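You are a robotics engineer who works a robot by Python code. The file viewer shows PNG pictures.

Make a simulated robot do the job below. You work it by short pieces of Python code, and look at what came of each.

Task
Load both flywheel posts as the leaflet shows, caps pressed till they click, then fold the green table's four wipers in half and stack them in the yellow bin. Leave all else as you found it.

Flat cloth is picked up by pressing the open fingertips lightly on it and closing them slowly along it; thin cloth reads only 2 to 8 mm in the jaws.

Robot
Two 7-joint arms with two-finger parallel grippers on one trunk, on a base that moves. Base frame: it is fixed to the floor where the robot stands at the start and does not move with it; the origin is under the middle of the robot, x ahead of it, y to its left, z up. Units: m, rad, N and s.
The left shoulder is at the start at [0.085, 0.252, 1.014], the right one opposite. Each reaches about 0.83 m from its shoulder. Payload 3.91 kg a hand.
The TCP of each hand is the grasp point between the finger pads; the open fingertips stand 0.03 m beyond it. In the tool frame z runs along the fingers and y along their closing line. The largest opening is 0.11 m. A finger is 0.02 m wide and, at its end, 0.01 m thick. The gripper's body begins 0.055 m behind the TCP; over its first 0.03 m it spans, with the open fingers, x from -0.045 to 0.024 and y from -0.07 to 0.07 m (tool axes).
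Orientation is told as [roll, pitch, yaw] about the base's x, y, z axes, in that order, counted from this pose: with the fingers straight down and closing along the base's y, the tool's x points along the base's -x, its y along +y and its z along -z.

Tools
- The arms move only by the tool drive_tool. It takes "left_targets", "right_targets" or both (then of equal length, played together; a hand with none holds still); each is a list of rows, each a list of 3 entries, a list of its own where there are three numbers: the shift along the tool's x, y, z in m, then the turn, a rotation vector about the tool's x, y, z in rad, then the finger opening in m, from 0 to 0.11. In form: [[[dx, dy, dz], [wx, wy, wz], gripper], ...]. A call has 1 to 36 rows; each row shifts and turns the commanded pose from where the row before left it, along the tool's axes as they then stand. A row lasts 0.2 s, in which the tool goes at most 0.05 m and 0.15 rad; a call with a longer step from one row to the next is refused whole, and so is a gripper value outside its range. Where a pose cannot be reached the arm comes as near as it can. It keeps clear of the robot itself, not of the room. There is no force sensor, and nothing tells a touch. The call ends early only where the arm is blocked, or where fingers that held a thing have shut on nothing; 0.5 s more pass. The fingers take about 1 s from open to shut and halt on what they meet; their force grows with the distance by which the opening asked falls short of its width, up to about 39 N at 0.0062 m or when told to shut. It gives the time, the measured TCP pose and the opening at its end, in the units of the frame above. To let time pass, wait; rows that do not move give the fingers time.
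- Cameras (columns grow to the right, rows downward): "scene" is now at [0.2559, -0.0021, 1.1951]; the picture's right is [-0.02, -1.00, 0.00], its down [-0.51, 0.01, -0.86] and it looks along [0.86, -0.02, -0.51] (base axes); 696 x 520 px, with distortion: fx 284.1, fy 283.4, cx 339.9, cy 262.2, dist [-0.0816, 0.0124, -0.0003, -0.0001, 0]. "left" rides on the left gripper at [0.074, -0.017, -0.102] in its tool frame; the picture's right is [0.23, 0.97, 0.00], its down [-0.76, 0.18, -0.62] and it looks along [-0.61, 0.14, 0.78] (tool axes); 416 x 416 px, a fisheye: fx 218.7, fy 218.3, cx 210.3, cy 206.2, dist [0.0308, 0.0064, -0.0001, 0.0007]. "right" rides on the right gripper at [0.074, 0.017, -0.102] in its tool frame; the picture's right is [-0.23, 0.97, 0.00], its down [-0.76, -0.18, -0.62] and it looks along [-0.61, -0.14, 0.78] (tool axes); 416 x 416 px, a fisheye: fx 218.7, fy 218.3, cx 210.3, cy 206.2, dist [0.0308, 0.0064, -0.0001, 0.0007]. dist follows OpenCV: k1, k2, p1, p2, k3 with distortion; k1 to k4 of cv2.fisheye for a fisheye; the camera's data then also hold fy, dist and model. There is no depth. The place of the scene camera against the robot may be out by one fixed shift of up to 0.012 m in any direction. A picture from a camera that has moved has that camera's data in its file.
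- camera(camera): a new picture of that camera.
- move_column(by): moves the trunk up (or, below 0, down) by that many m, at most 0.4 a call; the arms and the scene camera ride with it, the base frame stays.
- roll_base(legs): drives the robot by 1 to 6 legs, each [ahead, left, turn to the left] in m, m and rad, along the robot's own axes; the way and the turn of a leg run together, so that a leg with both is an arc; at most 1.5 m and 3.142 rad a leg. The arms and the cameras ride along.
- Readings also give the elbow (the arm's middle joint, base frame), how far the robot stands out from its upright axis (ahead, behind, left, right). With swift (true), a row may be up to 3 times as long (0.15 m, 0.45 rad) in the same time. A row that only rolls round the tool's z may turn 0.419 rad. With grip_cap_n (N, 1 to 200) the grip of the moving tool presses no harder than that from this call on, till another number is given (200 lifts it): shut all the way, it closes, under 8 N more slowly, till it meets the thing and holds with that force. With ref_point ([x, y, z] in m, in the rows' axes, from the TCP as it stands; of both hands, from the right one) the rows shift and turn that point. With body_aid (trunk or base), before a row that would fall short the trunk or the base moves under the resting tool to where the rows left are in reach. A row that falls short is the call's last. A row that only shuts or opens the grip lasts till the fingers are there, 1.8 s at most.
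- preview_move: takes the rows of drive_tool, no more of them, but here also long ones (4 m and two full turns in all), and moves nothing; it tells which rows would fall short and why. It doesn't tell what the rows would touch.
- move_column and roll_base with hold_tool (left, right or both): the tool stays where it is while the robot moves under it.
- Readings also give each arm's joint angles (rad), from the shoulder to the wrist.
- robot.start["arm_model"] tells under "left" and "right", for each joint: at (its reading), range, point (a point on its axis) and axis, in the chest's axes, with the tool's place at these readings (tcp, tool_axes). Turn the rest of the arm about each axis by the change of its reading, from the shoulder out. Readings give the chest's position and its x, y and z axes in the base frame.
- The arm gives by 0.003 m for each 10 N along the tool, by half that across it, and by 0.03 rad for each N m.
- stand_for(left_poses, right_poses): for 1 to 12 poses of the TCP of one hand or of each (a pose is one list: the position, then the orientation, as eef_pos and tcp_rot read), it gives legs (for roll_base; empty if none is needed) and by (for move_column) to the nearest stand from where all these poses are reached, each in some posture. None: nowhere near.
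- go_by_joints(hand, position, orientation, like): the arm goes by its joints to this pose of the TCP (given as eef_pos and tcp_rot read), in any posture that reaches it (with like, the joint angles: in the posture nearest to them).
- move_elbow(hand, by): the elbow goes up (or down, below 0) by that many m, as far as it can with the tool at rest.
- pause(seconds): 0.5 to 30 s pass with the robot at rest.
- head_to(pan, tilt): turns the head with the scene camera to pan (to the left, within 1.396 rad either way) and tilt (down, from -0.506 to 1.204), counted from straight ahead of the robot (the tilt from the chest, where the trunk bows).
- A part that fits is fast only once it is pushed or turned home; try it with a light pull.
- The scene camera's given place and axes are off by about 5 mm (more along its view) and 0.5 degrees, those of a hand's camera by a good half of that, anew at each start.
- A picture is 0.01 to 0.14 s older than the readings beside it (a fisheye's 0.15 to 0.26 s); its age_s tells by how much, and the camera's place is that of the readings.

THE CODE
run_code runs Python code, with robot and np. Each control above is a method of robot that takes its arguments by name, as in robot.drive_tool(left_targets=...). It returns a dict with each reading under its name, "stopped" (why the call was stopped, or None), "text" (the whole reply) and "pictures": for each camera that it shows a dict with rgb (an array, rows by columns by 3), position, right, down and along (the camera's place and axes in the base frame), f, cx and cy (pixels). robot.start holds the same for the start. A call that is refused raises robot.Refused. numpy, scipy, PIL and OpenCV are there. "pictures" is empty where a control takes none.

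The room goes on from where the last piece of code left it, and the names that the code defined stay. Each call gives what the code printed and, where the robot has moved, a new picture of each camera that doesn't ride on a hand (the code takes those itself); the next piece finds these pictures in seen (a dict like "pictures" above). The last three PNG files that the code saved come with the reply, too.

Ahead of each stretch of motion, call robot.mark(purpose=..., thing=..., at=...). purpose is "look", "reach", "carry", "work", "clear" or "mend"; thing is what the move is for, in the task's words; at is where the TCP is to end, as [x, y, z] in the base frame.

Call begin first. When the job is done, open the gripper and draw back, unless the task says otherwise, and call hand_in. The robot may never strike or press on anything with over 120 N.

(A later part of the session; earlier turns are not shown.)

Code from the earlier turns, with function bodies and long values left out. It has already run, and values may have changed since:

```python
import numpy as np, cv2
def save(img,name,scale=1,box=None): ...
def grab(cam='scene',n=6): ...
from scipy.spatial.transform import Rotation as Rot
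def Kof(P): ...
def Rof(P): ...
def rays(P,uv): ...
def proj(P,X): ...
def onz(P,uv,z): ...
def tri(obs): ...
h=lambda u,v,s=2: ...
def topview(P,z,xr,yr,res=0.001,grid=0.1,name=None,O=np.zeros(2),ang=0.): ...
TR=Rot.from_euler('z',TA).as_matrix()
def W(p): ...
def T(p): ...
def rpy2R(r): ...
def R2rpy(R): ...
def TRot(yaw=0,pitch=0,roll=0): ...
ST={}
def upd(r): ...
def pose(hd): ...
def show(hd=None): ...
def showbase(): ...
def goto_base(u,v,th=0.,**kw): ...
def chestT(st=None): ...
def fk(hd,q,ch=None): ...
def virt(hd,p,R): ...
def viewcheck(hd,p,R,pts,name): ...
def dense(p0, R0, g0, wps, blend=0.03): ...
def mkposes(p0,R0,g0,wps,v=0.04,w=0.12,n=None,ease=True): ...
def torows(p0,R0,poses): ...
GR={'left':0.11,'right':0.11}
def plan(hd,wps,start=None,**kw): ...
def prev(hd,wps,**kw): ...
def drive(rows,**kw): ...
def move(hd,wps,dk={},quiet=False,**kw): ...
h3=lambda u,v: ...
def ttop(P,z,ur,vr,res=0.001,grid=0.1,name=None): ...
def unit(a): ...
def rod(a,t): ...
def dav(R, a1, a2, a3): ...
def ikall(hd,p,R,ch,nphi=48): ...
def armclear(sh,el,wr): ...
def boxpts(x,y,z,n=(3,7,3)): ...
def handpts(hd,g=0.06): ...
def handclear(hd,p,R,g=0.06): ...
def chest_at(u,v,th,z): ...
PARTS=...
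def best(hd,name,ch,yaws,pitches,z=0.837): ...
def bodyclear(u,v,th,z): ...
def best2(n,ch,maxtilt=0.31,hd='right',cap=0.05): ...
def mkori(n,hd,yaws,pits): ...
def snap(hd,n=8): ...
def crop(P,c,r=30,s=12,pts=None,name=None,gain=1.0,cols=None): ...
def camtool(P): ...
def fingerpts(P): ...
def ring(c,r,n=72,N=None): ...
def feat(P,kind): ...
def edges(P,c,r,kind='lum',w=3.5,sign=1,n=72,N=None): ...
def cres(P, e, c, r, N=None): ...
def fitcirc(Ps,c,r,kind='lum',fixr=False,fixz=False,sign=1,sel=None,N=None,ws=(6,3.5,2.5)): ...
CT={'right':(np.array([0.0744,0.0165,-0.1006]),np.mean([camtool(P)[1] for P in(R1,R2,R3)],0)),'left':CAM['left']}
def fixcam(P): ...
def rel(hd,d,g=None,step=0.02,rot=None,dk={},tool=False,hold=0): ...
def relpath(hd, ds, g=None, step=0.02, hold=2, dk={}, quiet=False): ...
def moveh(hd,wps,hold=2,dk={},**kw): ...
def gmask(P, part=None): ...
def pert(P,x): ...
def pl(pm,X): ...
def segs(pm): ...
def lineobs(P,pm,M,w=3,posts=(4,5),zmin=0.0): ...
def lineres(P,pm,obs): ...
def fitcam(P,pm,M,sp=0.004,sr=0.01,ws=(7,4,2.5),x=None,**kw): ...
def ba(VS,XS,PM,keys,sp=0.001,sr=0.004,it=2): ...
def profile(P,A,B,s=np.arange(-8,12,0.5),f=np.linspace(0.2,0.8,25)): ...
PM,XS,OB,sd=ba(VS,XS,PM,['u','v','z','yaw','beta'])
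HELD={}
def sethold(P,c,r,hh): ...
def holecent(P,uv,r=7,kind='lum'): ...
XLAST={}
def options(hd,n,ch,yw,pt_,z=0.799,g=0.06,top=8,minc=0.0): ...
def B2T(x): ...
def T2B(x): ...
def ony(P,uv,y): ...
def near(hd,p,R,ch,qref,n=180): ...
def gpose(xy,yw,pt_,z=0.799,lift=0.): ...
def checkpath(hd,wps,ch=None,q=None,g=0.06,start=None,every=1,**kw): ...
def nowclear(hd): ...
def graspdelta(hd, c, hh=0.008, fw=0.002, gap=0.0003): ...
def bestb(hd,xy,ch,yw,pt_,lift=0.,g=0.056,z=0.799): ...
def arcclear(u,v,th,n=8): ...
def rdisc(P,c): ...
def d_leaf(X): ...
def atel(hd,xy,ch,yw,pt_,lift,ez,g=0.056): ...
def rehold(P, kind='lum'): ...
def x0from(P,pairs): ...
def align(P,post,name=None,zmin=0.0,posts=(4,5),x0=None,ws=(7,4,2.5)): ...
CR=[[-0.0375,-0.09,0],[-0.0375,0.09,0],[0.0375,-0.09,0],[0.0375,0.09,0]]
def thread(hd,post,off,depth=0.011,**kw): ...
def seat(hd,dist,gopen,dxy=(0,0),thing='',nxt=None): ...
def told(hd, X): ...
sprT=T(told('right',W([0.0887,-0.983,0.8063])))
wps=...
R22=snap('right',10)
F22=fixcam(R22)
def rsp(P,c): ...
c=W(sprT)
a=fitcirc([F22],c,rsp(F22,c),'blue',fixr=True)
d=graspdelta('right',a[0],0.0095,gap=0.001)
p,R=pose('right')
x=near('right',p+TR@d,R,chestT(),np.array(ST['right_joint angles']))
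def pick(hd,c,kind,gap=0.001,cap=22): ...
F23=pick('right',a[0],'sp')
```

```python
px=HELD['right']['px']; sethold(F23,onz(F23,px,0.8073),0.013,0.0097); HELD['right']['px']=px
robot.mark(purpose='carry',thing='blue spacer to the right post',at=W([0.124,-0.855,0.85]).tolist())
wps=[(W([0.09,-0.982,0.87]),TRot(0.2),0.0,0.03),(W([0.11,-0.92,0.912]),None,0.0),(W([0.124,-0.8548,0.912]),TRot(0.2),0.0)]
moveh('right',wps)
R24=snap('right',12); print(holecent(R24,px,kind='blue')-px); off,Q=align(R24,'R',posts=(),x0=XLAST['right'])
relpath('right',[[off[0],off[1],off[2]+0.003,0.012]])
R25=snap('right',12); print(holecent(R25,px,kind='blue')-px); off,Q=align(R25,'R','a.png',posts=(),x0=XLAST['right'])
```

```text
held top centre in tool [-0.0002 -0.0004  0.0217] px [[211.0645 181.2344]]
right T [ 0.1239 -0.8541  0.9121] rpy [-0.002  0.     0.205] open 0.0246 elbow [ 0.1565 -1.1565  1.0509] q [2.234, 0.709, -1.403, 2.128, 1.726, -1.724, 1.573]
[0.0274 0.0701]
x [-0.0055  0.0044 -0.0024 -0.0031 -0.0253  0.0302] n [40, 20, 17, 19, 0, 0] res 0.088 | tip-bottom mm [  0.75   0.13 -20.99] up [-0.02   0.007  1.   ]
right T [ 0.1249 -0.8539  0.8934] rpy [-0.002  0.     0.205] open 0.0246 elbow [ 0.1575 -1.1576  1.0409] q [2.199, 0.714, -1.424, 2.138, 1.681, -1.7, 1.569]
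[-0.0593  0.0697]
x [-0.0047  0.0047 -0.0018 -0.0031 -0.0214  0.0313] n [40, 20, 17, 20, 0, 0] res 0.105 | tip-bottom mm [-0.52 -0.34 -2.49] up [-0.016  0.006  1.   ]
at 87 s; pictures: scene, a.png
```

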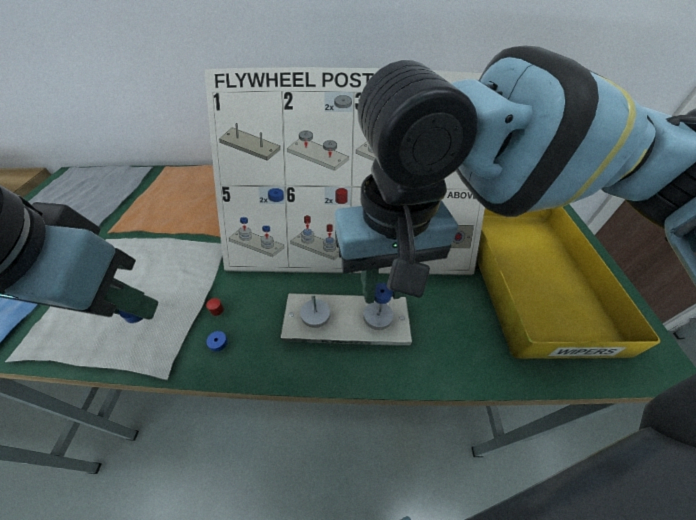

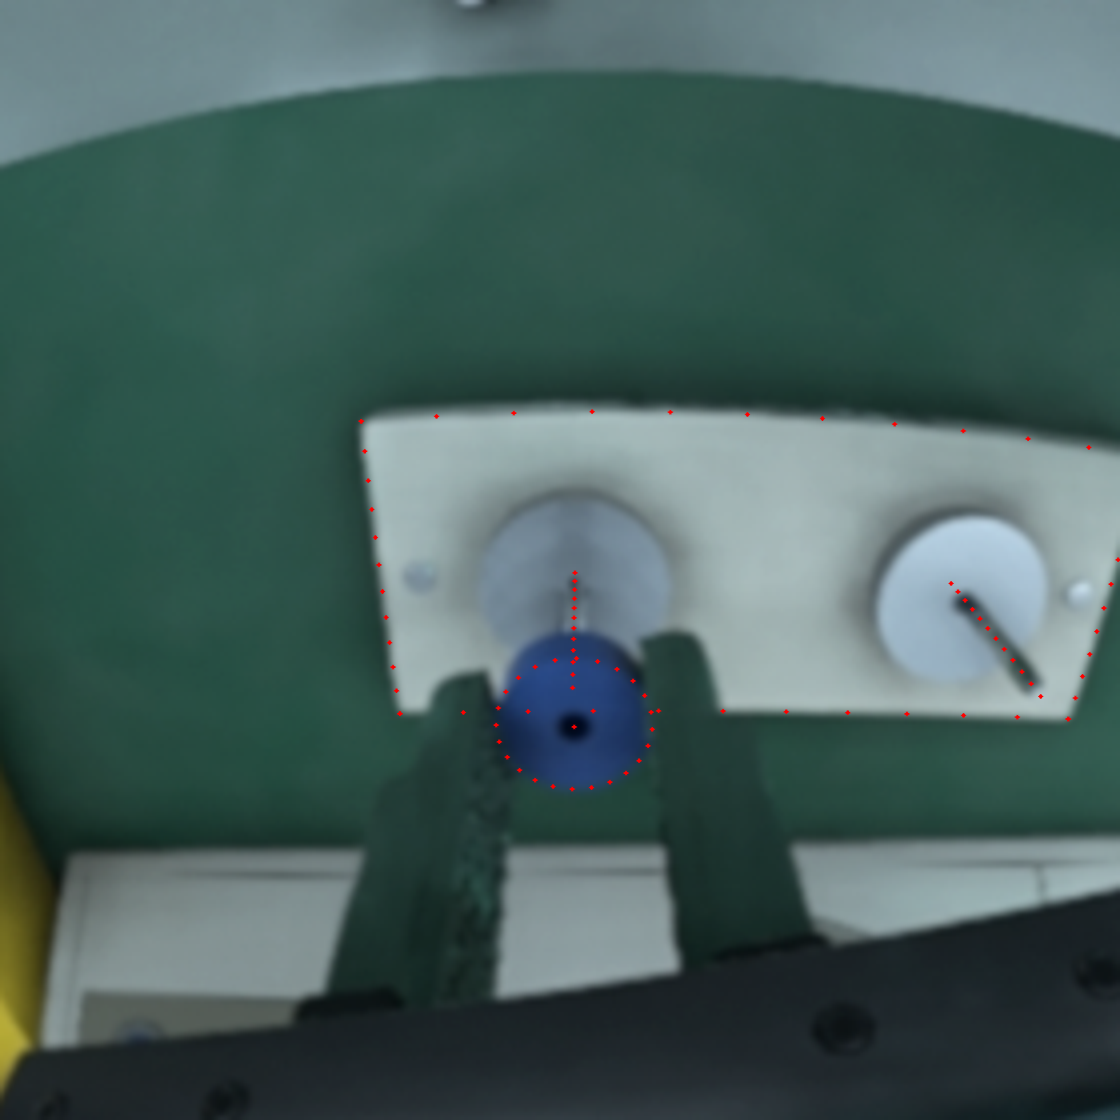

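```python
off,short=thread('right','R',off*[0.7,1,1],depth=0.012,posts=())
```

```text
right T [ 0.1239 -0.855   0.8793] rpy [-0.004  0.     0.205] open 0.0246 elbow [ 0.157  -1.1588  1.033 ] q [2.173, 0.719, -1.44, 2.149, 1.648, -1.684, 1.571]
x [-0.0055  0.0057  0.0009 -0.0038 -0.0269  0.03  ] n [40, 20, 17, 20, 0, 0] res 0.135 | tip-bottom mm [0.17 0.1  8.44] up [-0.022  0.01   1.   ]
short mm 0.4
at 88 s; pictures: scene, a.png
```

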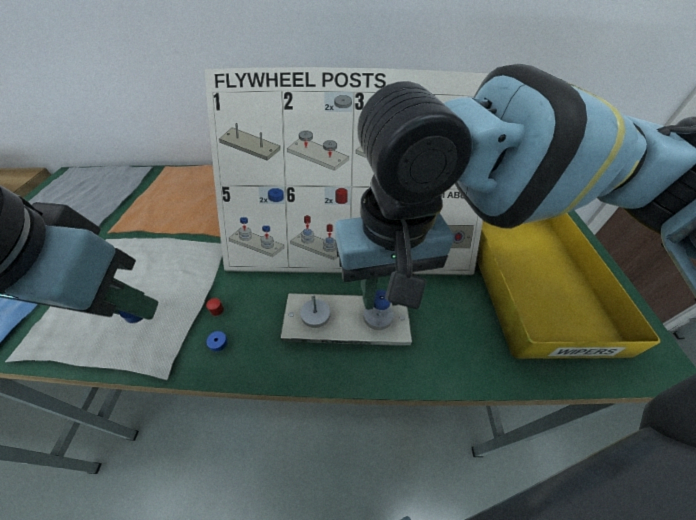

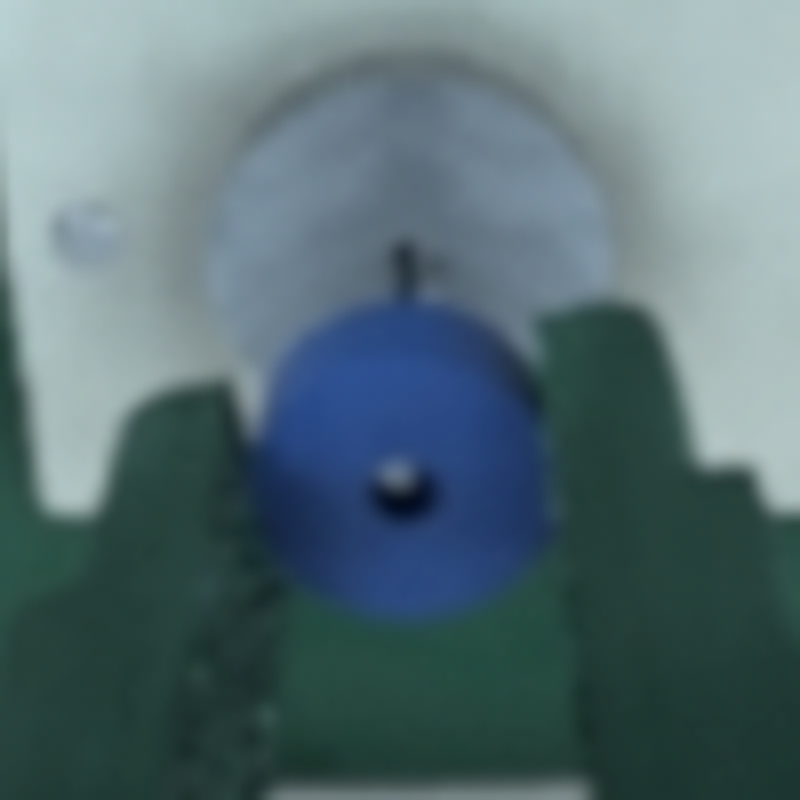

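```python
def both(wl,wr,hold=2,delay=(0,0),dk={},kl={},kr={}):
    rows={}
    for hd,w,dl,kw in(('left',wl,delay[0],kl),('right',wr,delay[1],kr)):
        rows[hd]=[[[0,0,0],[0,0,0],GR[hd]]]*dl+plan(hd,w,**kw)
    n=max(len(x) for x in rows.values())+hold
    for hd in rows: rows[hd]=rows[hd]+[[[0,0,0],[0,0,0],rows[hd][-1][2]]]*(n-len(rows[hd]))
    for i in range(0,n,36):
        r=drive({hd:x[i:i+36] for hd,x in rows.items()},**dk)
        if r['stopped']: break
    show(); return r
seat('right',0.031,0.044,(0,0),'blue spacer on the right post')
p=T(pose('right')[0])
wr=[(W([p[0],p[1],0.905]),None,0.044,0.03),(W([0.135,-0.92,0.925]),None,0.05),(W([0.155,-1.05,0.925]),TRot(0.0),0.06),(W([0.18,-1.25,0.925]),TRot(-0.3),0.06)]
pL,RL=gpose((0.124,-0.762),-0.15,-0.3,z=0.859,lift=0.022)
wl=[(pL,RL,0.0)]
checkpath('left',wl,every=3); checkpath('right',wr,every=4)
robot.mark(purpose='carry',thing='blue spacer to the left post',at=(pL-[0,0,0.06]).tolist())
both(wl,wr,delay=(6,0))
L8=snap('left',12); save(L8['rgb'],'l.png',3); print(holecent(L8,[211.5,174.5],kind='blue'))
print(proj(fixcam(L8),pl(PM,CR))*3)
```

```text
right T [ 0.1244 -0.855   0.8493] rpy [-0.002 -0.002  0.205] open 0.0246 elbow [ 0.1565 -1.1604  1.0169] q [2.114, 0.724, -1.473, 2.155, 1.569, -1.646, 1.567]
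0 [ 0.049 -0.606  0.945] hand [0.178 0.484] arm [0.305 0.529 0.083] el [-0.13 -0.33  1.04] [ 2.19  0.64 -1.25  2.21 -1.63  1.7  -2.04]
3 [ 0.093 -0.709  0.924] hand [0.128 0.438] arm [0.248 0.485 0.083] el [-0.05 -0.41  1.04] [ 2.18  0.3  -1.34  2.01 -1.74  1.67 -1.94]
0 [ 0.125 -0.855  0.863] hand [0.075 0.385] arm [0.117 0.356 0.083] el [ 0.16 -1.16  1.02] [ 2.14  0.72 -1.45  2.15  1.6  -1.67  1.58]
4 [ 0.14  -0.954  0.925] hand [0.092 0.372] arm [0.153 0.371 0.083] el [ 0.11 -1.25  1.05] [ 2.24  1.03 -1.36  2.24  1.78 -1.77  1.43]
8 [ 0.163 -1.112  0.925] hand [0.09  0.353] arm [0.174 0.359 0.083] el [-0.01 -1.36  1.04] [ 2.33  1.51 -1.44  2.21  1.76 -1.8   1.16]
12 [ 0.18  -1.25   0.925] hand [0.186 0.323] arm [0.25  0.342 0.083] el [-0.08 -1.39  1.01] [ 2.61  1.75 -1.67  1.99  1.64 -1.91  0.89]
left T [ 0.1152 -0.7605  0.9125] rpy [ 0.003 -0.306 -0.146] open 0.025 elbow [-0.0245 -0.4609  1.0359] q [2.178, 0.14, -1.379, 1.868, -1.796, 1.653, -1.932]
right T [ 0.1821 -1.2501  0.9251] rpy [-0.003  0.004 -0.296] open 0.0585 elbow [-0.081  -1.388   1.0332] q [2.213, 1.749, -1.333, 1.976, 1.677, -1.836, 0.878]
[211.5799 174.5116]
[[235.0015 230.0191]
 [833.0807 241.8974]
 [295.7108 410.8875]
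 [780.7795 438.3772]]
at 93 s; pictures: scene, l.png
```

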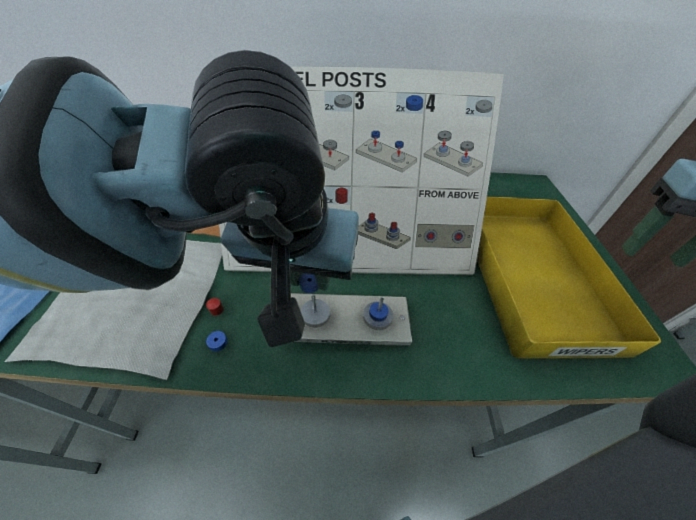

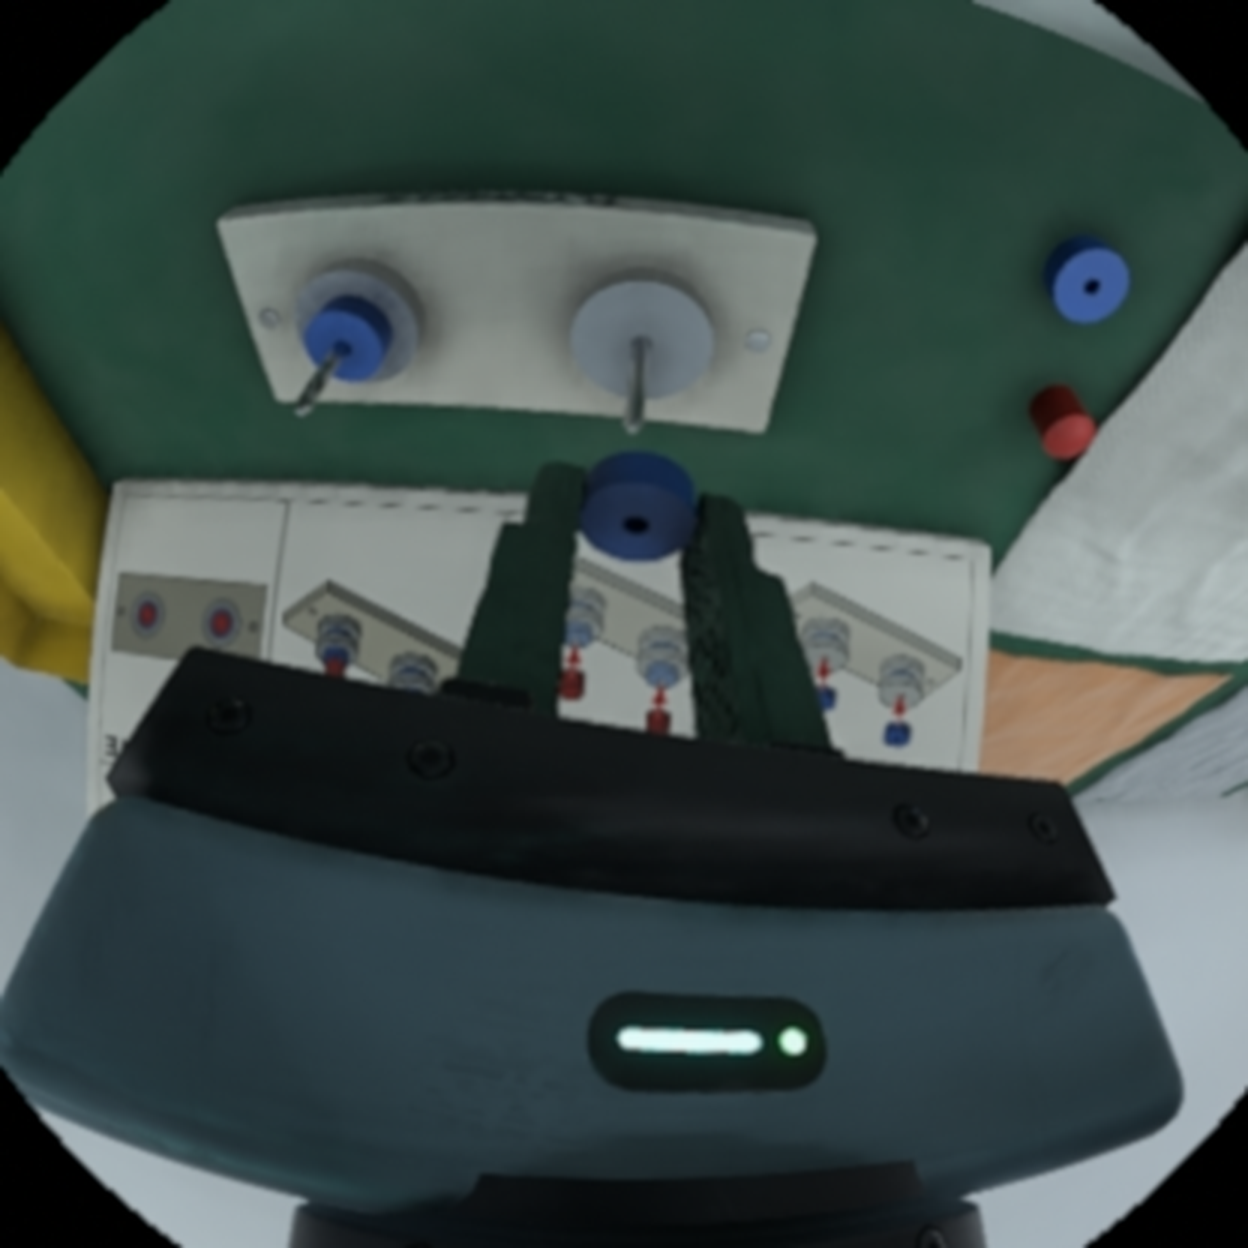

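```python
x0=x0from(L8,[(CR[0],h3(219,223)),(CR[1],h3(816,239)),(CR[2],h3(277,401)),(CR[3],h3(765,433))])
off,Q=align(L8,'L','b.png',posts=(),x0=x0,ws=(2.0,1.6))
crop(Q,proj(Q,segs(PM)[5][1])[0]+[0,-10],30,12,proj(Q,np.r_[pl(PM,[[0,0.045,z] for z in(0.008,0.03,0.048,0.052)]),ring(pl(PM,[0,0.045,0.008])[0],0.021,24)]),'c.png',gain=1.4)
relpath('left',[[off[0],off[1],off[2]+0.003,0.012]])
L9=snap('left',12); print(holecent(L9,[211.5,174.5],kind='blue')); off,Q=align(L9,'L','a.png',posts=(),x0=XLAST['left'],ws=(2.5,1.8,1.6))
```

```text
x [-0.0025  0.0039 -0.0024  0.0065 -0.0197  0.018 ] n [40, 20, 36, 20, 0, 0] res 0.105 | tip-bottom mm [ -1.89  -2.99 -19.5 ] up [-0.03  -0.005  1.   ]
left T [ 0.1127 -0.7633  0.8957] rpy [ 0.003 -0.304 -0.145] open 0.025 elbow [-0.0238 -0.4622  1.0271] q [2.154, 0.138, -1.405, 1.883, -1.826, 1.635, -1.916]
[211.5894 174.535 ]
x [-0.0019  0.0041 -0.0025  0.0065 -0.0203  0.0172] n [40, 20, 26, 20, 0, 0] res 0.119 | tip-bottom mm [-0.04 -0.12 -2.64] up [-0.029 -0.005  1.   ]
at 94 s; pictures: scene, b.png, c.png, a.png
```

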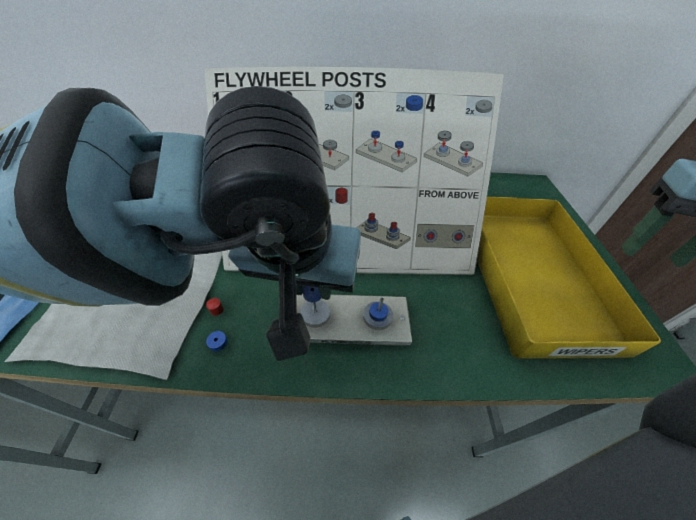

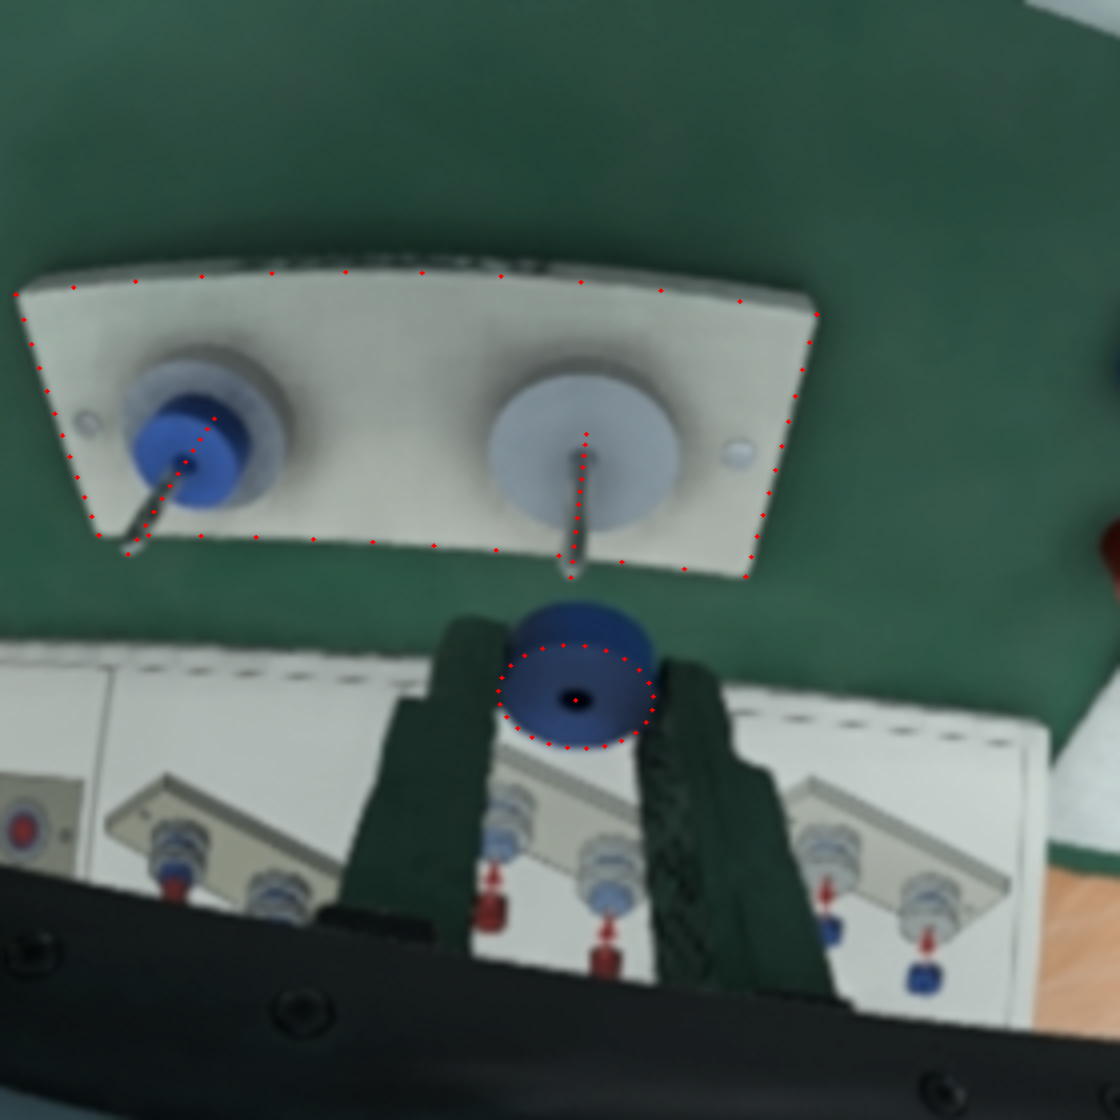

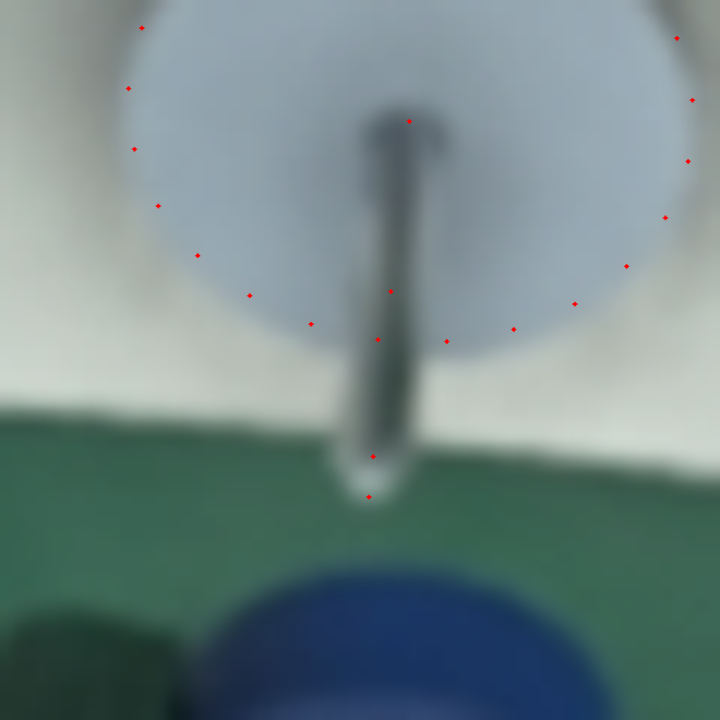

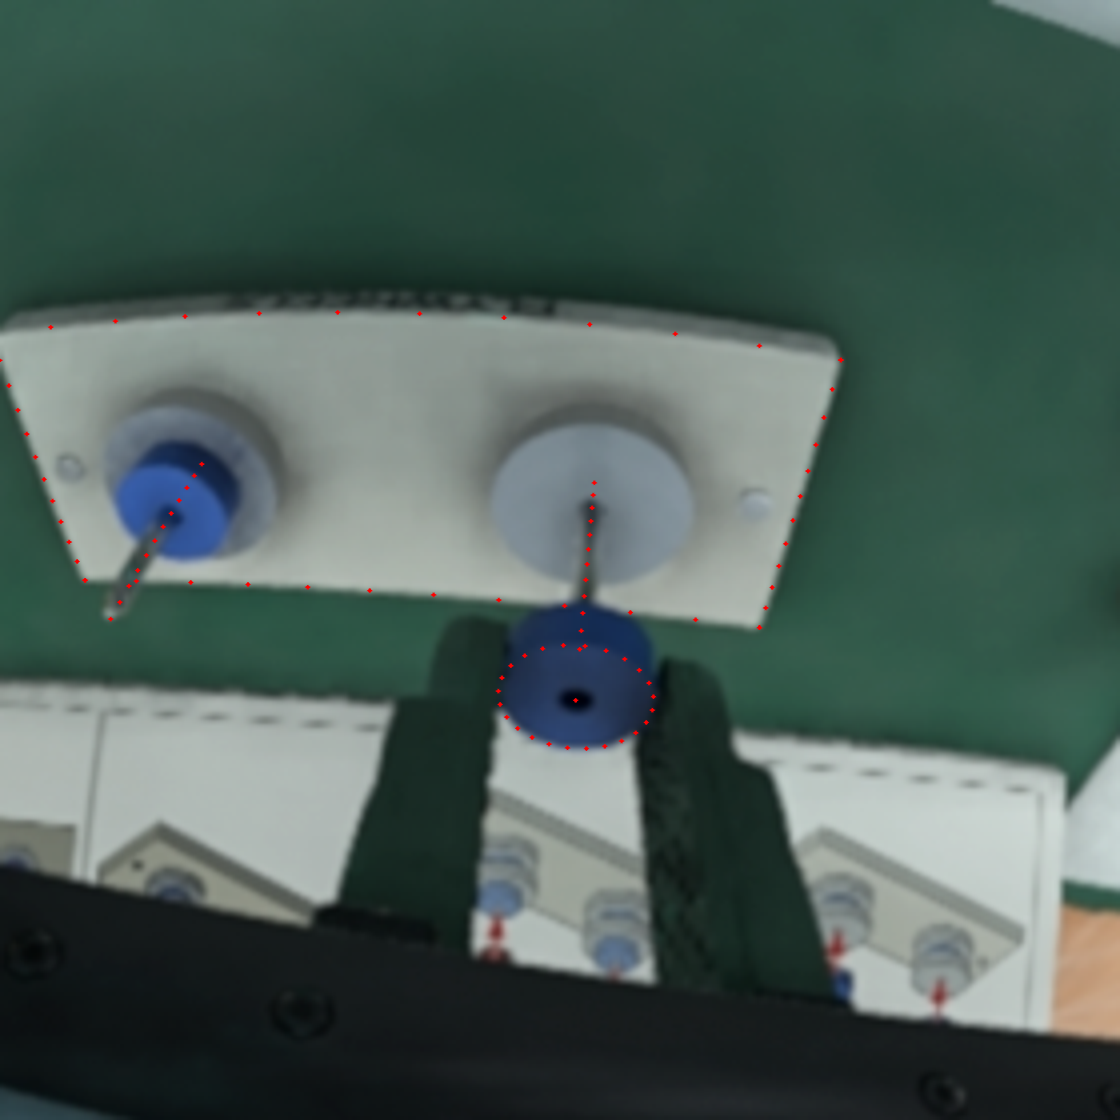

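```python
off,short=thread('left','L',off,depth=0.012,posts=(),ws=(2.5,1.8,1.6))
```

```text
left T [ 0.1128 -0.7637  0.8811] rpy [ 0.003 -0.304 -0.145] open 0.025 elbow [-0.0243 -0.4609  1.0191] q [2.131, 0.141, -1.429, 1.888, -1.855, 1.616, -1.911]
x [-0.0014  0.0033 -0.0014  0.0096 -0.0178  0.0184] n [40, 20, 21, 20, 0, 0] res 0.119 | tip-bottom mm [-0.11  0.5  11.04] up [-0.027 -0.008  1.   ]
short mm 0.0
at 95 s; pictures: scene, a.png
```

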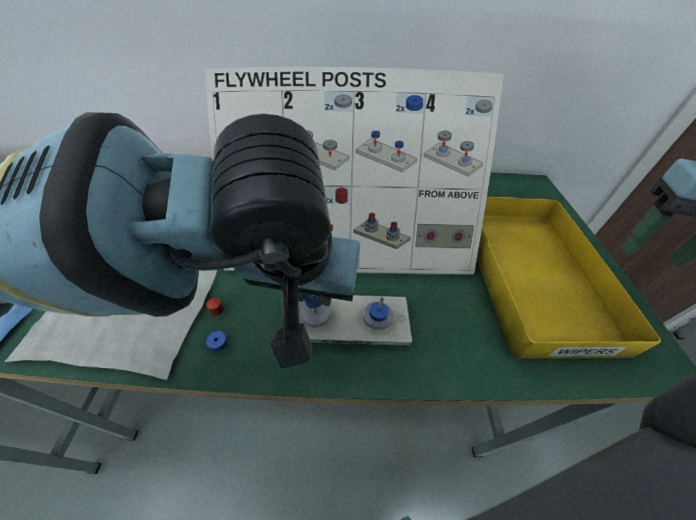

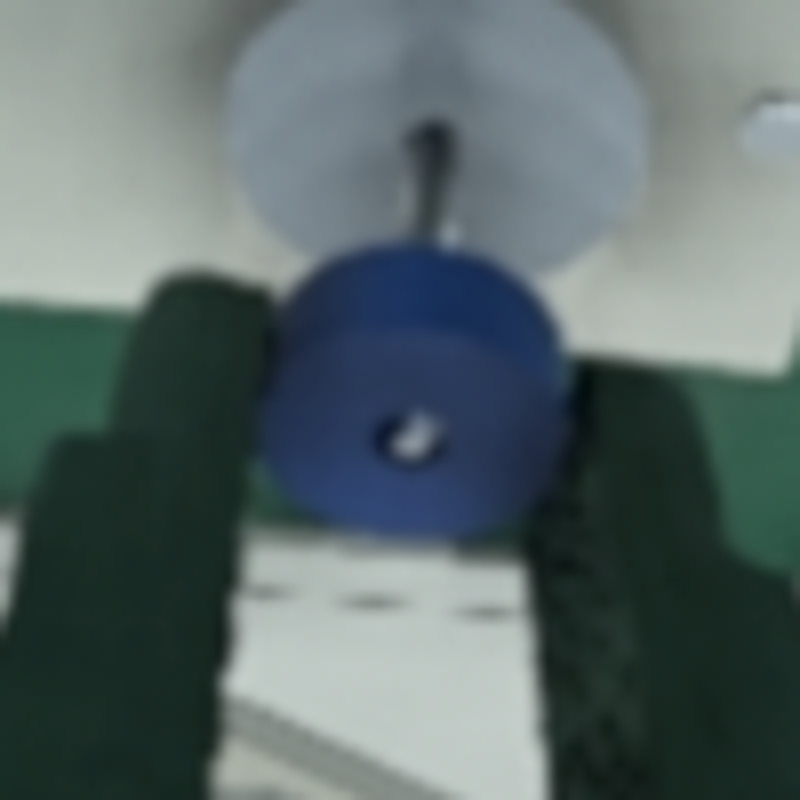

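```python
seat('left',0.030,0.044,(0,0.0003),'blue spacer on the left post')
p=T(pose('left')[0])
moveh('left',[(W([p[0]-0.004,p[1],0.905]),None,0.044,0.03),(W([0.09,-0.71,0.93]),TRot(-0.12,-0.15),0.046),(W([0.05,-0.60,0.94]),TRot(-0.1),0.046)],hold=1)
S6=grab(); save(S6['rgb'],'a.png',5,(190,260,450,370))
L10=snap('left',8); save(L10['rgb'],'l.png',2)
```

```text
left T [ 0.1131 -0.7636  0.8514] rpy [ 0.004 -0.305 -0.145] open 0.025 elbow [-0.0252 -0.4597  1.0031] q [2.086, 0.147, -1.478, 1.894, -1.913, 1.578, -1.904]
left T [ 0.0494 -0.5997  0.9401] rpy [-0.002 -0.003 -0.101] open 0.0468 elbow [-0.1114 -0.3425  1.0689] q [2.297, 0.583, -1.391, 2.007, -1.367, 1.747, -2.135]
at 99 s; pictures: scene, a.png, l.png
```

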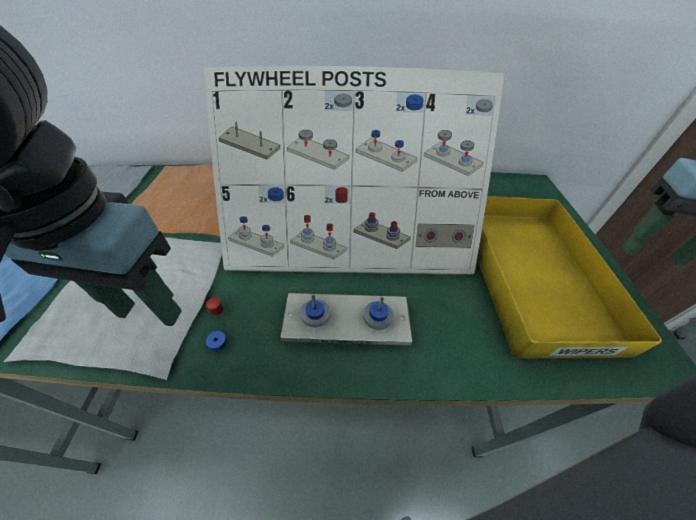

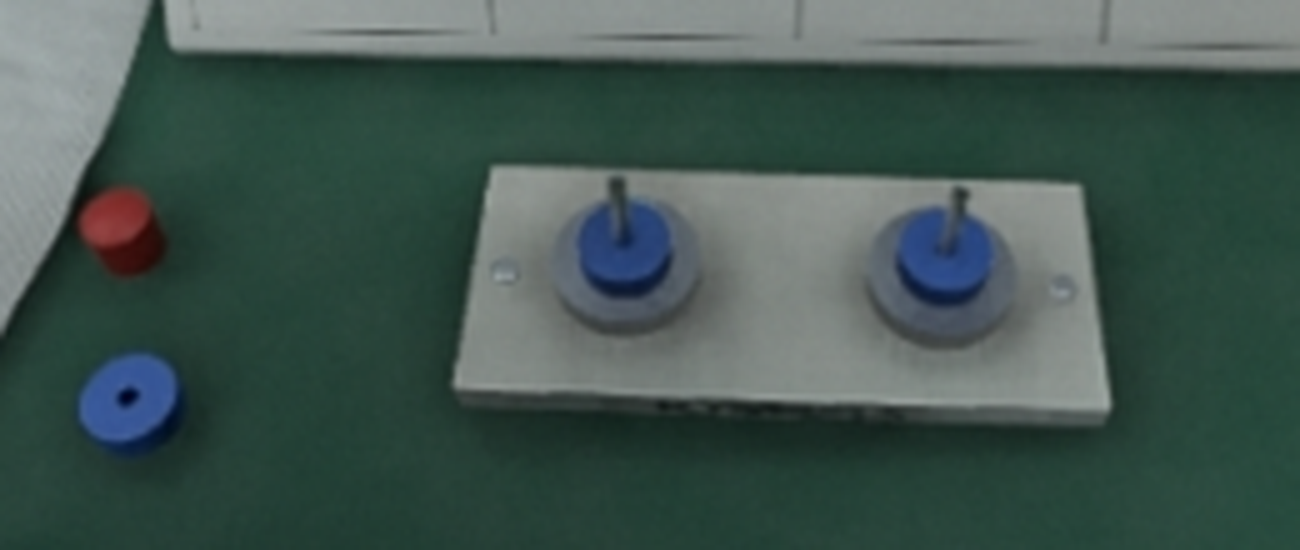

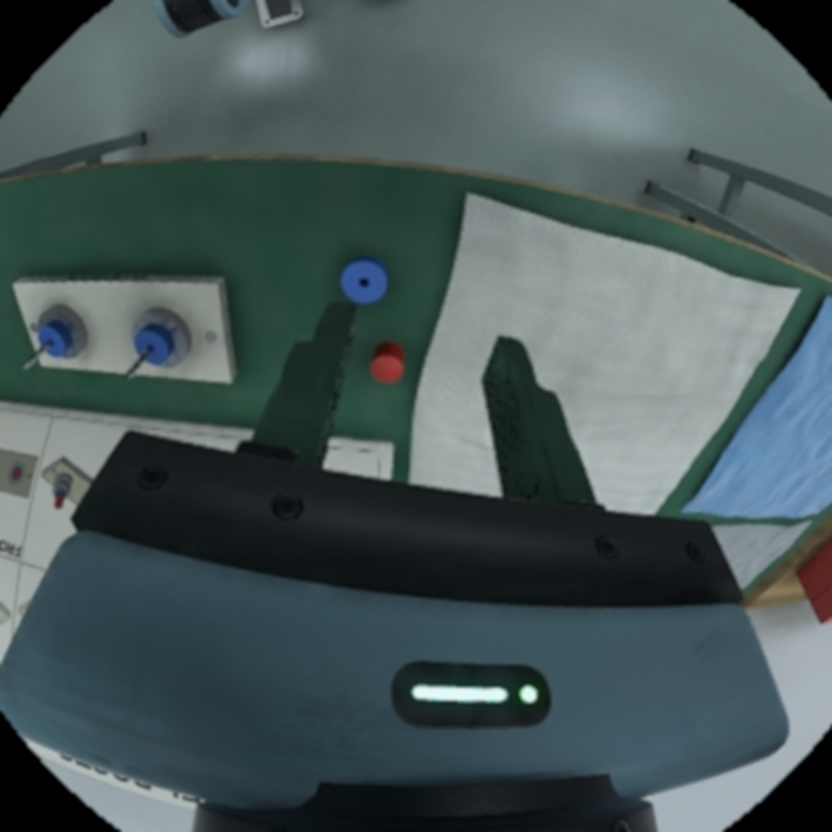

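```python
robot.mark(purpose='reach',thing='flywheel disc behind the leaflet',at=W([0.472,-0.845,0.833]).tolist())
arcclear(-0.214,-1.06,0.9,4)
r=goto_base(-0.214,-1.06,0.9); show(); nowclear('right')
R26=snap('right',10); F26=fixcam(R26); save(R26['rgb'],'r.png',3)
S7=grab(n=4)
```

```text
[-0.31 -0.91] 0.48 [0.17 0.28] [ 0.03 -0.61  0.94] 0.201 0.279 [ 0.25 -1.23  0.93] 0.149 0.201
[-0.28 -0.97] 0.62 [0.13 0.23] [ 0.   -0.62  0.94] 0.216 0.298 [ 0.31 -1.21  0.93] 0.115 0.153
[-0.25 -1.02] 0.76 [0.08 0.18] [-0.02 -0.63  0.94] 0.23 0.315 [ 0.37 -1.17  0.93] 0.08 0.109
[-0.21 -1.06] 0.9 [0.03 0.13] [-0.03 -0.65  0.94] 0.243 0.331 [ 0.42 -1.13  0.93] 0.052 0.079
stopped None
base [-0.2198 -1.0581  0.    ] 0.8979999999999999 chest [-0.1778 -1.0058  1.0376] [ 0.3165  0.7632 -0.5634] [-0.287, 0.227] [0.49, 0.32, 0.48, 0.64]
left T [-0.0348 -0.6429  0.9398] rpy [-0.002 -0.004  0.457] open 0.0468 elbow [-0.3067 -0.5103  1.0691] q [2.297, 0.581, -1.391, 2.005, -1.368, 1.747, -2.133]
right T [ 0.4216 -1.1241  0.9256] rpy [-0.005  0.002  0.263] open 0.0585 elbow [ 0.2728 -1.3798  1.032 ] q [2.213, 1.747, -1.332, 1.977, 1.677, -1.838, 0.88]
clear arm [0.075 0.1   0.081] hand [0.048 0.084]
at 101 s; pictures: scene, r.png
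```

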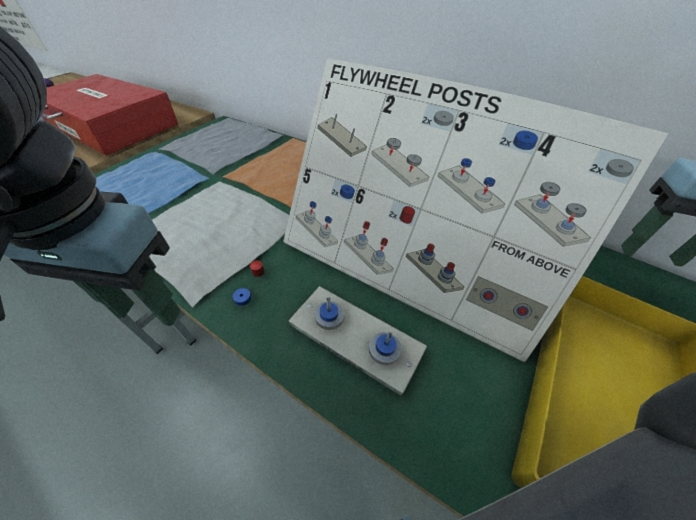

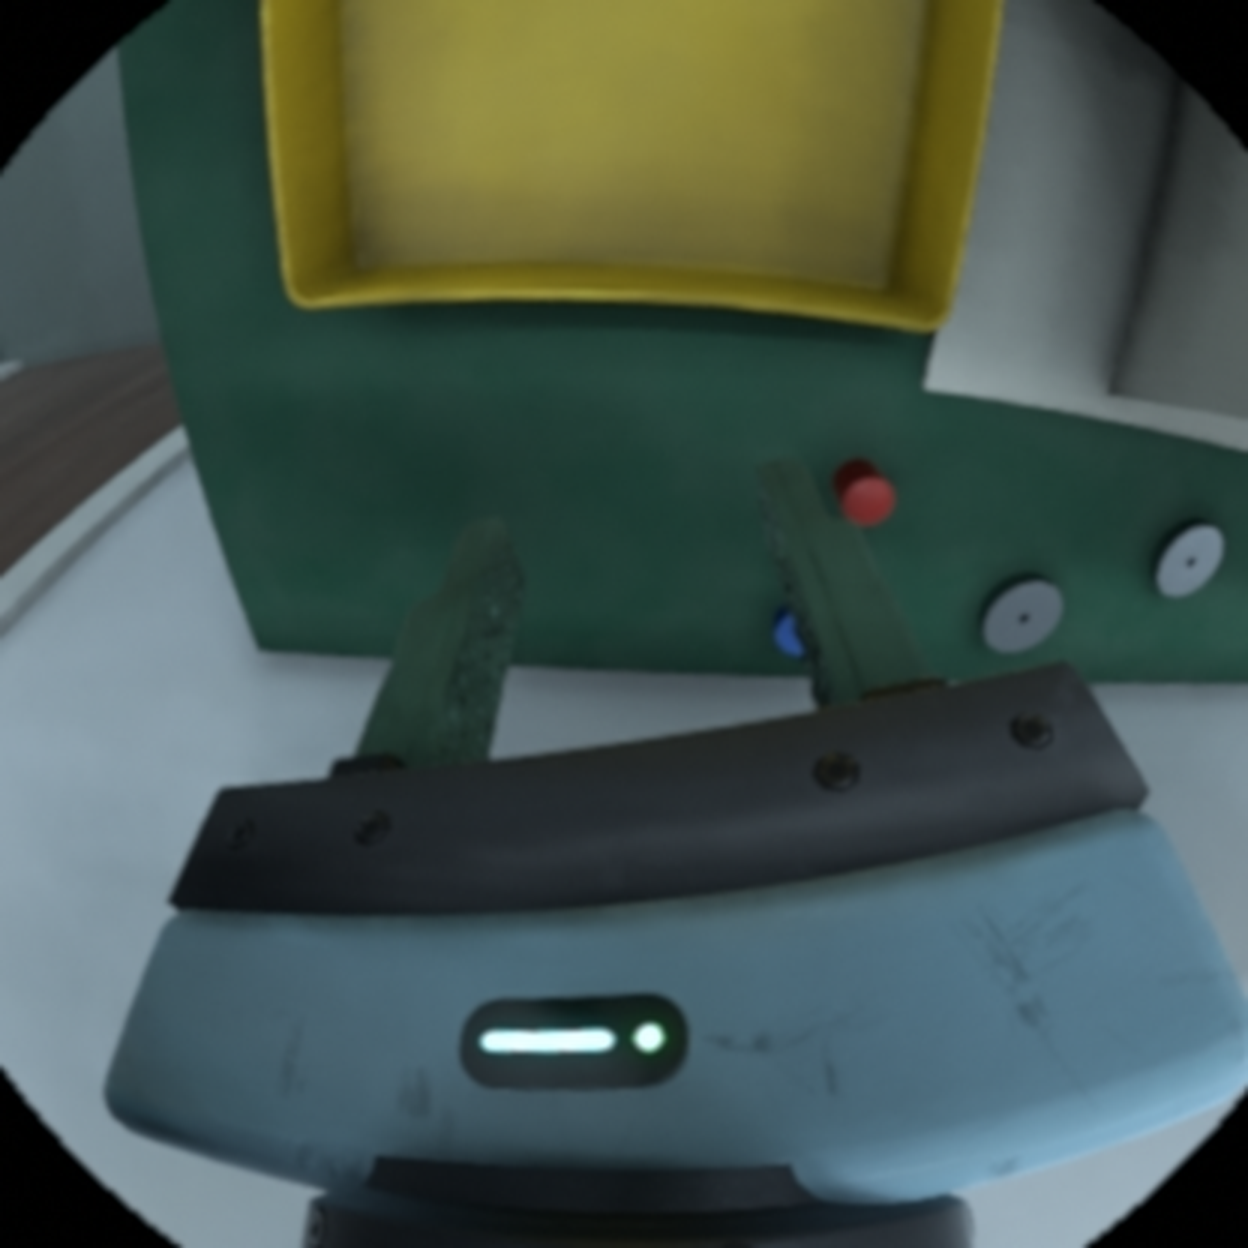

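```python
zt=0.810
print('d2',T(onz(F26,h3(1024,618),zt)),'d1',T(onz(F26,h3(1191,562),zt)),'cap',T(onz(F26,h3(868,499),zt+0.012)))
print('back',T(onz(F26,[h3(260,649),h3(600,667),h3(1200,683)],zt-0.008)),'foot',T(onz(F26,h3(924,388),zt-0.005)),'bin',T(onz(F26,[h3(300,301),h3(938,325)],zt+0.038)))
for yw,pt_ in((0,0.1),(0,0.17),(1.5,-0.25)):
    ph,Rh=gpose(np.array(PARTS['d1'])+[0.003,-0.012],yw,pt_,z=0.803,lift=0.014)
    pm_,Rm=gpose((0.485,-1.03),yw*0.7,pt_*0.5,z=0.803,lift=0.035)
    wps=[(pm_,Rm,0.058),(gpose((0.49,-0.96),yw,pt_,0.803,0.018)[0],Rh,0.058),(ph,Rh,0.058)]
    print(yw,pt_); q=checkpath('right',wps,every=1,v=0.035)
```

```text
d2 [ 0.5093 -0.9375  0.81  ] d1 [ 0.4698 -0.8455  0.81  ] cap [ 0.4486 -1.0386  0.822 ]
back [[ 0.551  -1.3109  0.802 ]
 [ 0.5531 -1.136   0.802 ]
 [ 0.5608 -0.7623  0.802 ]] foot [ 0.4092 -1.0193  0.805 ] bin [[ 0.3758 -1.2213  0.848 ]
 [ 0.3772 -1.0401  0.848 ]]
0 0.1
0 [ 0.43  -1.112  0.918] hand [0.047 0.076] arm [0.067 0.09  0.081] el [ 0.28 -1.37  1.03] [ 2.19  1.71 -1.34  1.94  1.67 -1.82  0.92]
1 [ 0.447 -1.087  0.903] hand [0.044 0.062] arm [0.057 0.071 0.081] el [ 0.3  -1.35  1.03] [ 2.26  1.62 -1.45  1.86  1.64 -1.78  0.99]
2 [ 0.465 -1.062  0.888] hand [0.027 0.048] arm [0.059 0.051 0.081] el [ 0.32 -1.32  1.03] [ 2.18  1.54 -1.43  1.77  1.63 -1.74  1.05]
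3 [ 0.482 -1.037  0.873] hand [0.048 0.034] arm [0.051 0.032 0.081] el [ 0.33 -1.3   1.03] [ 2.15  1.45 -1.45  1.66  1.62 -1.7   1.1 ]
4 [ 0.489 -1.006  0.863] hand [0.061 0.026] arm [0.041 0.021 0.081] el [ 0.34 -1.27  1.03] [ 2.14  1.36 -1.46  1.58  1.63 -1.68  1.13]
5 [ 0.492 -0.974  0.855] hand [0.069 0.021] arm [0.032 0.013 0.081] el [ 0.35 -1.24  1.03] [ 2.14  1.26 -1.48  1.49  1.64 -1.67  1.14]
6 [ 0.49  -0.941  0.851] hand [0.071 0.021] arm [0.024 0.013 0.081] el [ 0.36 -1.21  1.02] [ 2.13  1.17 -1.47  1.43  1.64 -1.67  1.17]
7 [ 0.485 -0.907  0.85 ] hand [0.067 0.026] arm [0.015 0.018 0.081] el [ 0.36 -1.18  1.02] [ 2.13  1.08 -1.48  1.38  1.64 -1.66  1.2 ]
8 [ 0.48  -0.874  0.848] hand [0.064 0.031] arm [0.01  0.023 0.081] el [ 0.36 -1.15  1.02] [ 2.13  0.99 -1.48  1.31  1.63 -1.66  1.22]
9 [ 0.478 -0.857  0.848] hand [0.062 0.033] arm [0.009 0.025 0.081] el [ 0.36 -1.14  1.02] [ 2.14  0.95 -1.49  1.27  1.63 -1.65  1.23]
0 0.17
0 [ 0.43  -1.112  0.918] hand [0.047 0.076] arm [0.067 0.089 0.081] el [ 0.28 -1.37  1.03] [ 2.19  1.7  -1.34  1.94  1.67 -1.82  0.92]
1 [ 0.448 -1.087  0.903] hand [0.044 0.06 ] arm [0.059 0.068 0.081] el [ 0.3  -1.35  1.03] [ 2.29  1.62 -1.49  1.85  1.65 -1.79  0.98]
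2 [ 0.465 -1.062  0.888] hand [0.028 0.045] arm [0.062 0.046 0.081] el [ 0.32 -1.32  1.03] [ 2.12  1.53 -1.36  1.75  1.65 -1.75  1.04]
3 [ 0.483 -1.037  0.873] hand [0.051 0.03 ] arm [0.054 0.025 0.081] el [ 0.33 -1.29  1.03] [ 2.12  1.44 -1.41  1.63  1.64 -1.72  1.08]
4 [ 0.49  -1.007  0.863] hand [0.065 0.02 ] arm [0.047 0.01  0.081] el [ 0.34 -1.26  1.02] [ 2.11  1.34 -1.42  1.53  1.65 -1.71  1.1 ]
5 [ 0.494 -0.974  0.856] hand [0.076 0.012] arm [ 0.039 -0.001  0.081] el [ 0.35 -1.23  1.02] [ 2.11  1.24 -1.43  1.43  1.68 -1.71  1.1 ]
6 [ 0.492 -0.941  0.852] hand [0.078 0.012] arm [ 0.031 -0.002  0.081] el [ 0.36 -1.2   1.02] [ 2.1   1.14 -1.43  1.35  1.68 -1.71  1.12]
7 [ 0.487 -0.907  0.85 ] hand [0.075 0.017] arm [0.024 0.002 0.081] el [ 0.36 -1.17  1.02] [ 2.11  1.06 -1.44  1.3   1.68 -1.71  1.15]
8 [ 0.483 -0.874  0.849] hand [0.071 0.022] arm [0.017 0.007 0.081] el [ 0.36 -1.14  1.02] [ 2.11  0.97 -1.44  1.23  1.67 -1.7   1.17]
9 [ 0.48  -0.857  0.848] hand [0.069 0.024] arm [0.012 0.01  0.081] el [ 0.36 -1.13  1.02] [ 2.12  0.92 -1.46  1.19  1.67 -1.7   1.18]
1.5 -0.25
0 [ 0.426 -1.117  0.921] hand [0.047 0.077] arm [0.07  0.097 0.081] el [ 0.28 -1.38  1.03] [ 2.2   1.73 -1.33  1.97  1.67 -1.82  0.83]
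1 [ 0.435 -1.104  0.913] hand [0.045 0.063] arm [0.062 0.091 0.081] el [ 0.28 -1.37  1.03] [ 2.2   1.7  -1.36  1.94  1.64 -1.77  0.72]
2 [ 0.444 -1.091  0.905] hand [0.046 0.05 ] arm [0.056 0.084 0.081] el [ 0.29 -1.36  1.03] [ 2.23  1.67 -1.42  1.92  1.62 -1.73  0.61]
3 [ 0.453 -1.078  0.897] hand [0.049 0.038] arm [0.052 0.077 0.081] el [ 0.3  -1.35  1.03] [ 2.31  1.64 -1.52  1.89  1.6  -1.69  0.49]
4 [ 0.462 -1.065  0.889] hand [0.055 0.027] arm [0.051 0.07  0.081] el [ 0.3  -1.34  1.03] [ 2.18  1.6  -1.43  1.86  1.59 -1.64  0.38]
5 [ 0.471 -1.052  0.88 ] hand [0.062 0.017] arm [0.052 0.062 0.081] el [ 0.31 -1.33  1.03] [ 0.86  1.58 -0.14  1.82  1.59 -1.59  0.26]
6 [ 0.48  -1.038  0.872] hand [0.071 0.008] arm [0.056 0.054 0.068] el [ 0.32 -1.32  0.99] [ 1.01  1.44 -0.21  1.78  1.48 -1.68  0.14]
7 [ 0.484 -1.023  0.866] hand [0.077 0.004] arm [0.056 0.049 0.052] el [ 0.32 -1.31  0.98] [ 1.08  1.38 -0.25  1.76  1.44 -1.7   0.02]
8 [ 0.486 -1.007  0.862] hand [0.08  0.003] arm [0.052 0.046 0.04 ] el [ 0.32 -1.29  0.96] [ 1.13  1.33 -0.28  1.73  1.42 -1.69 -0.09]
9 [ 0.487 -0.991  0.858] hand [0.086 0.004] arm [0.049 0.042 0.028] el [ 0.33 -1.28  0.95] [ 1.17  1.27 -0.3   1.71  1.4  -1.69 -0.2 ]
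10 [ 0.489 -0.974  0.854] hand [0.091 0.005] arm [0.047 0.038 0.017] el [ 0.33 -1.27  0.94] [ 1.21  1.22 -0.31  1.68  1.38 -1.69 -0.32]
11 [ 0.487 -0.948  0.852] hand [0.089 0.008] arm [0.037 0.039 0.006] el [ 0.34 -1.24  0.93] [ 1.29  1.15 -0.37  1.65  1.34 -1.71 -0.34]
12 [ 0.482 -0.914  0.85 ] hand [0.086 0.013] arm [ 0.026  0.044 -0.004] el [ 0.34 -1.21  0.92] [ 1.38  1.05 -0.43  1.61  1.28 -1.75 -0.31]
13 [ 0.477 -0.881  0.849] hand [0.082 0.018] arm [ 0.02   0.048 -0.01 ] el [ 0.34 -1.18  0.91] [ 1.46  0.96 -0.48  1.57  1.22 -1.77 -0.28]
14 [ 0.474 -0.864  0.849] hand [0.08  0.021] arm [ 0.018  0.051 -0.013] el [ 0.34 -1.17  0.91] [ 1.49  0.92 -0.5   1.54  1.19 -1.78 -0.28]
at 101 s; pictures: none, as the robot has not moved
```

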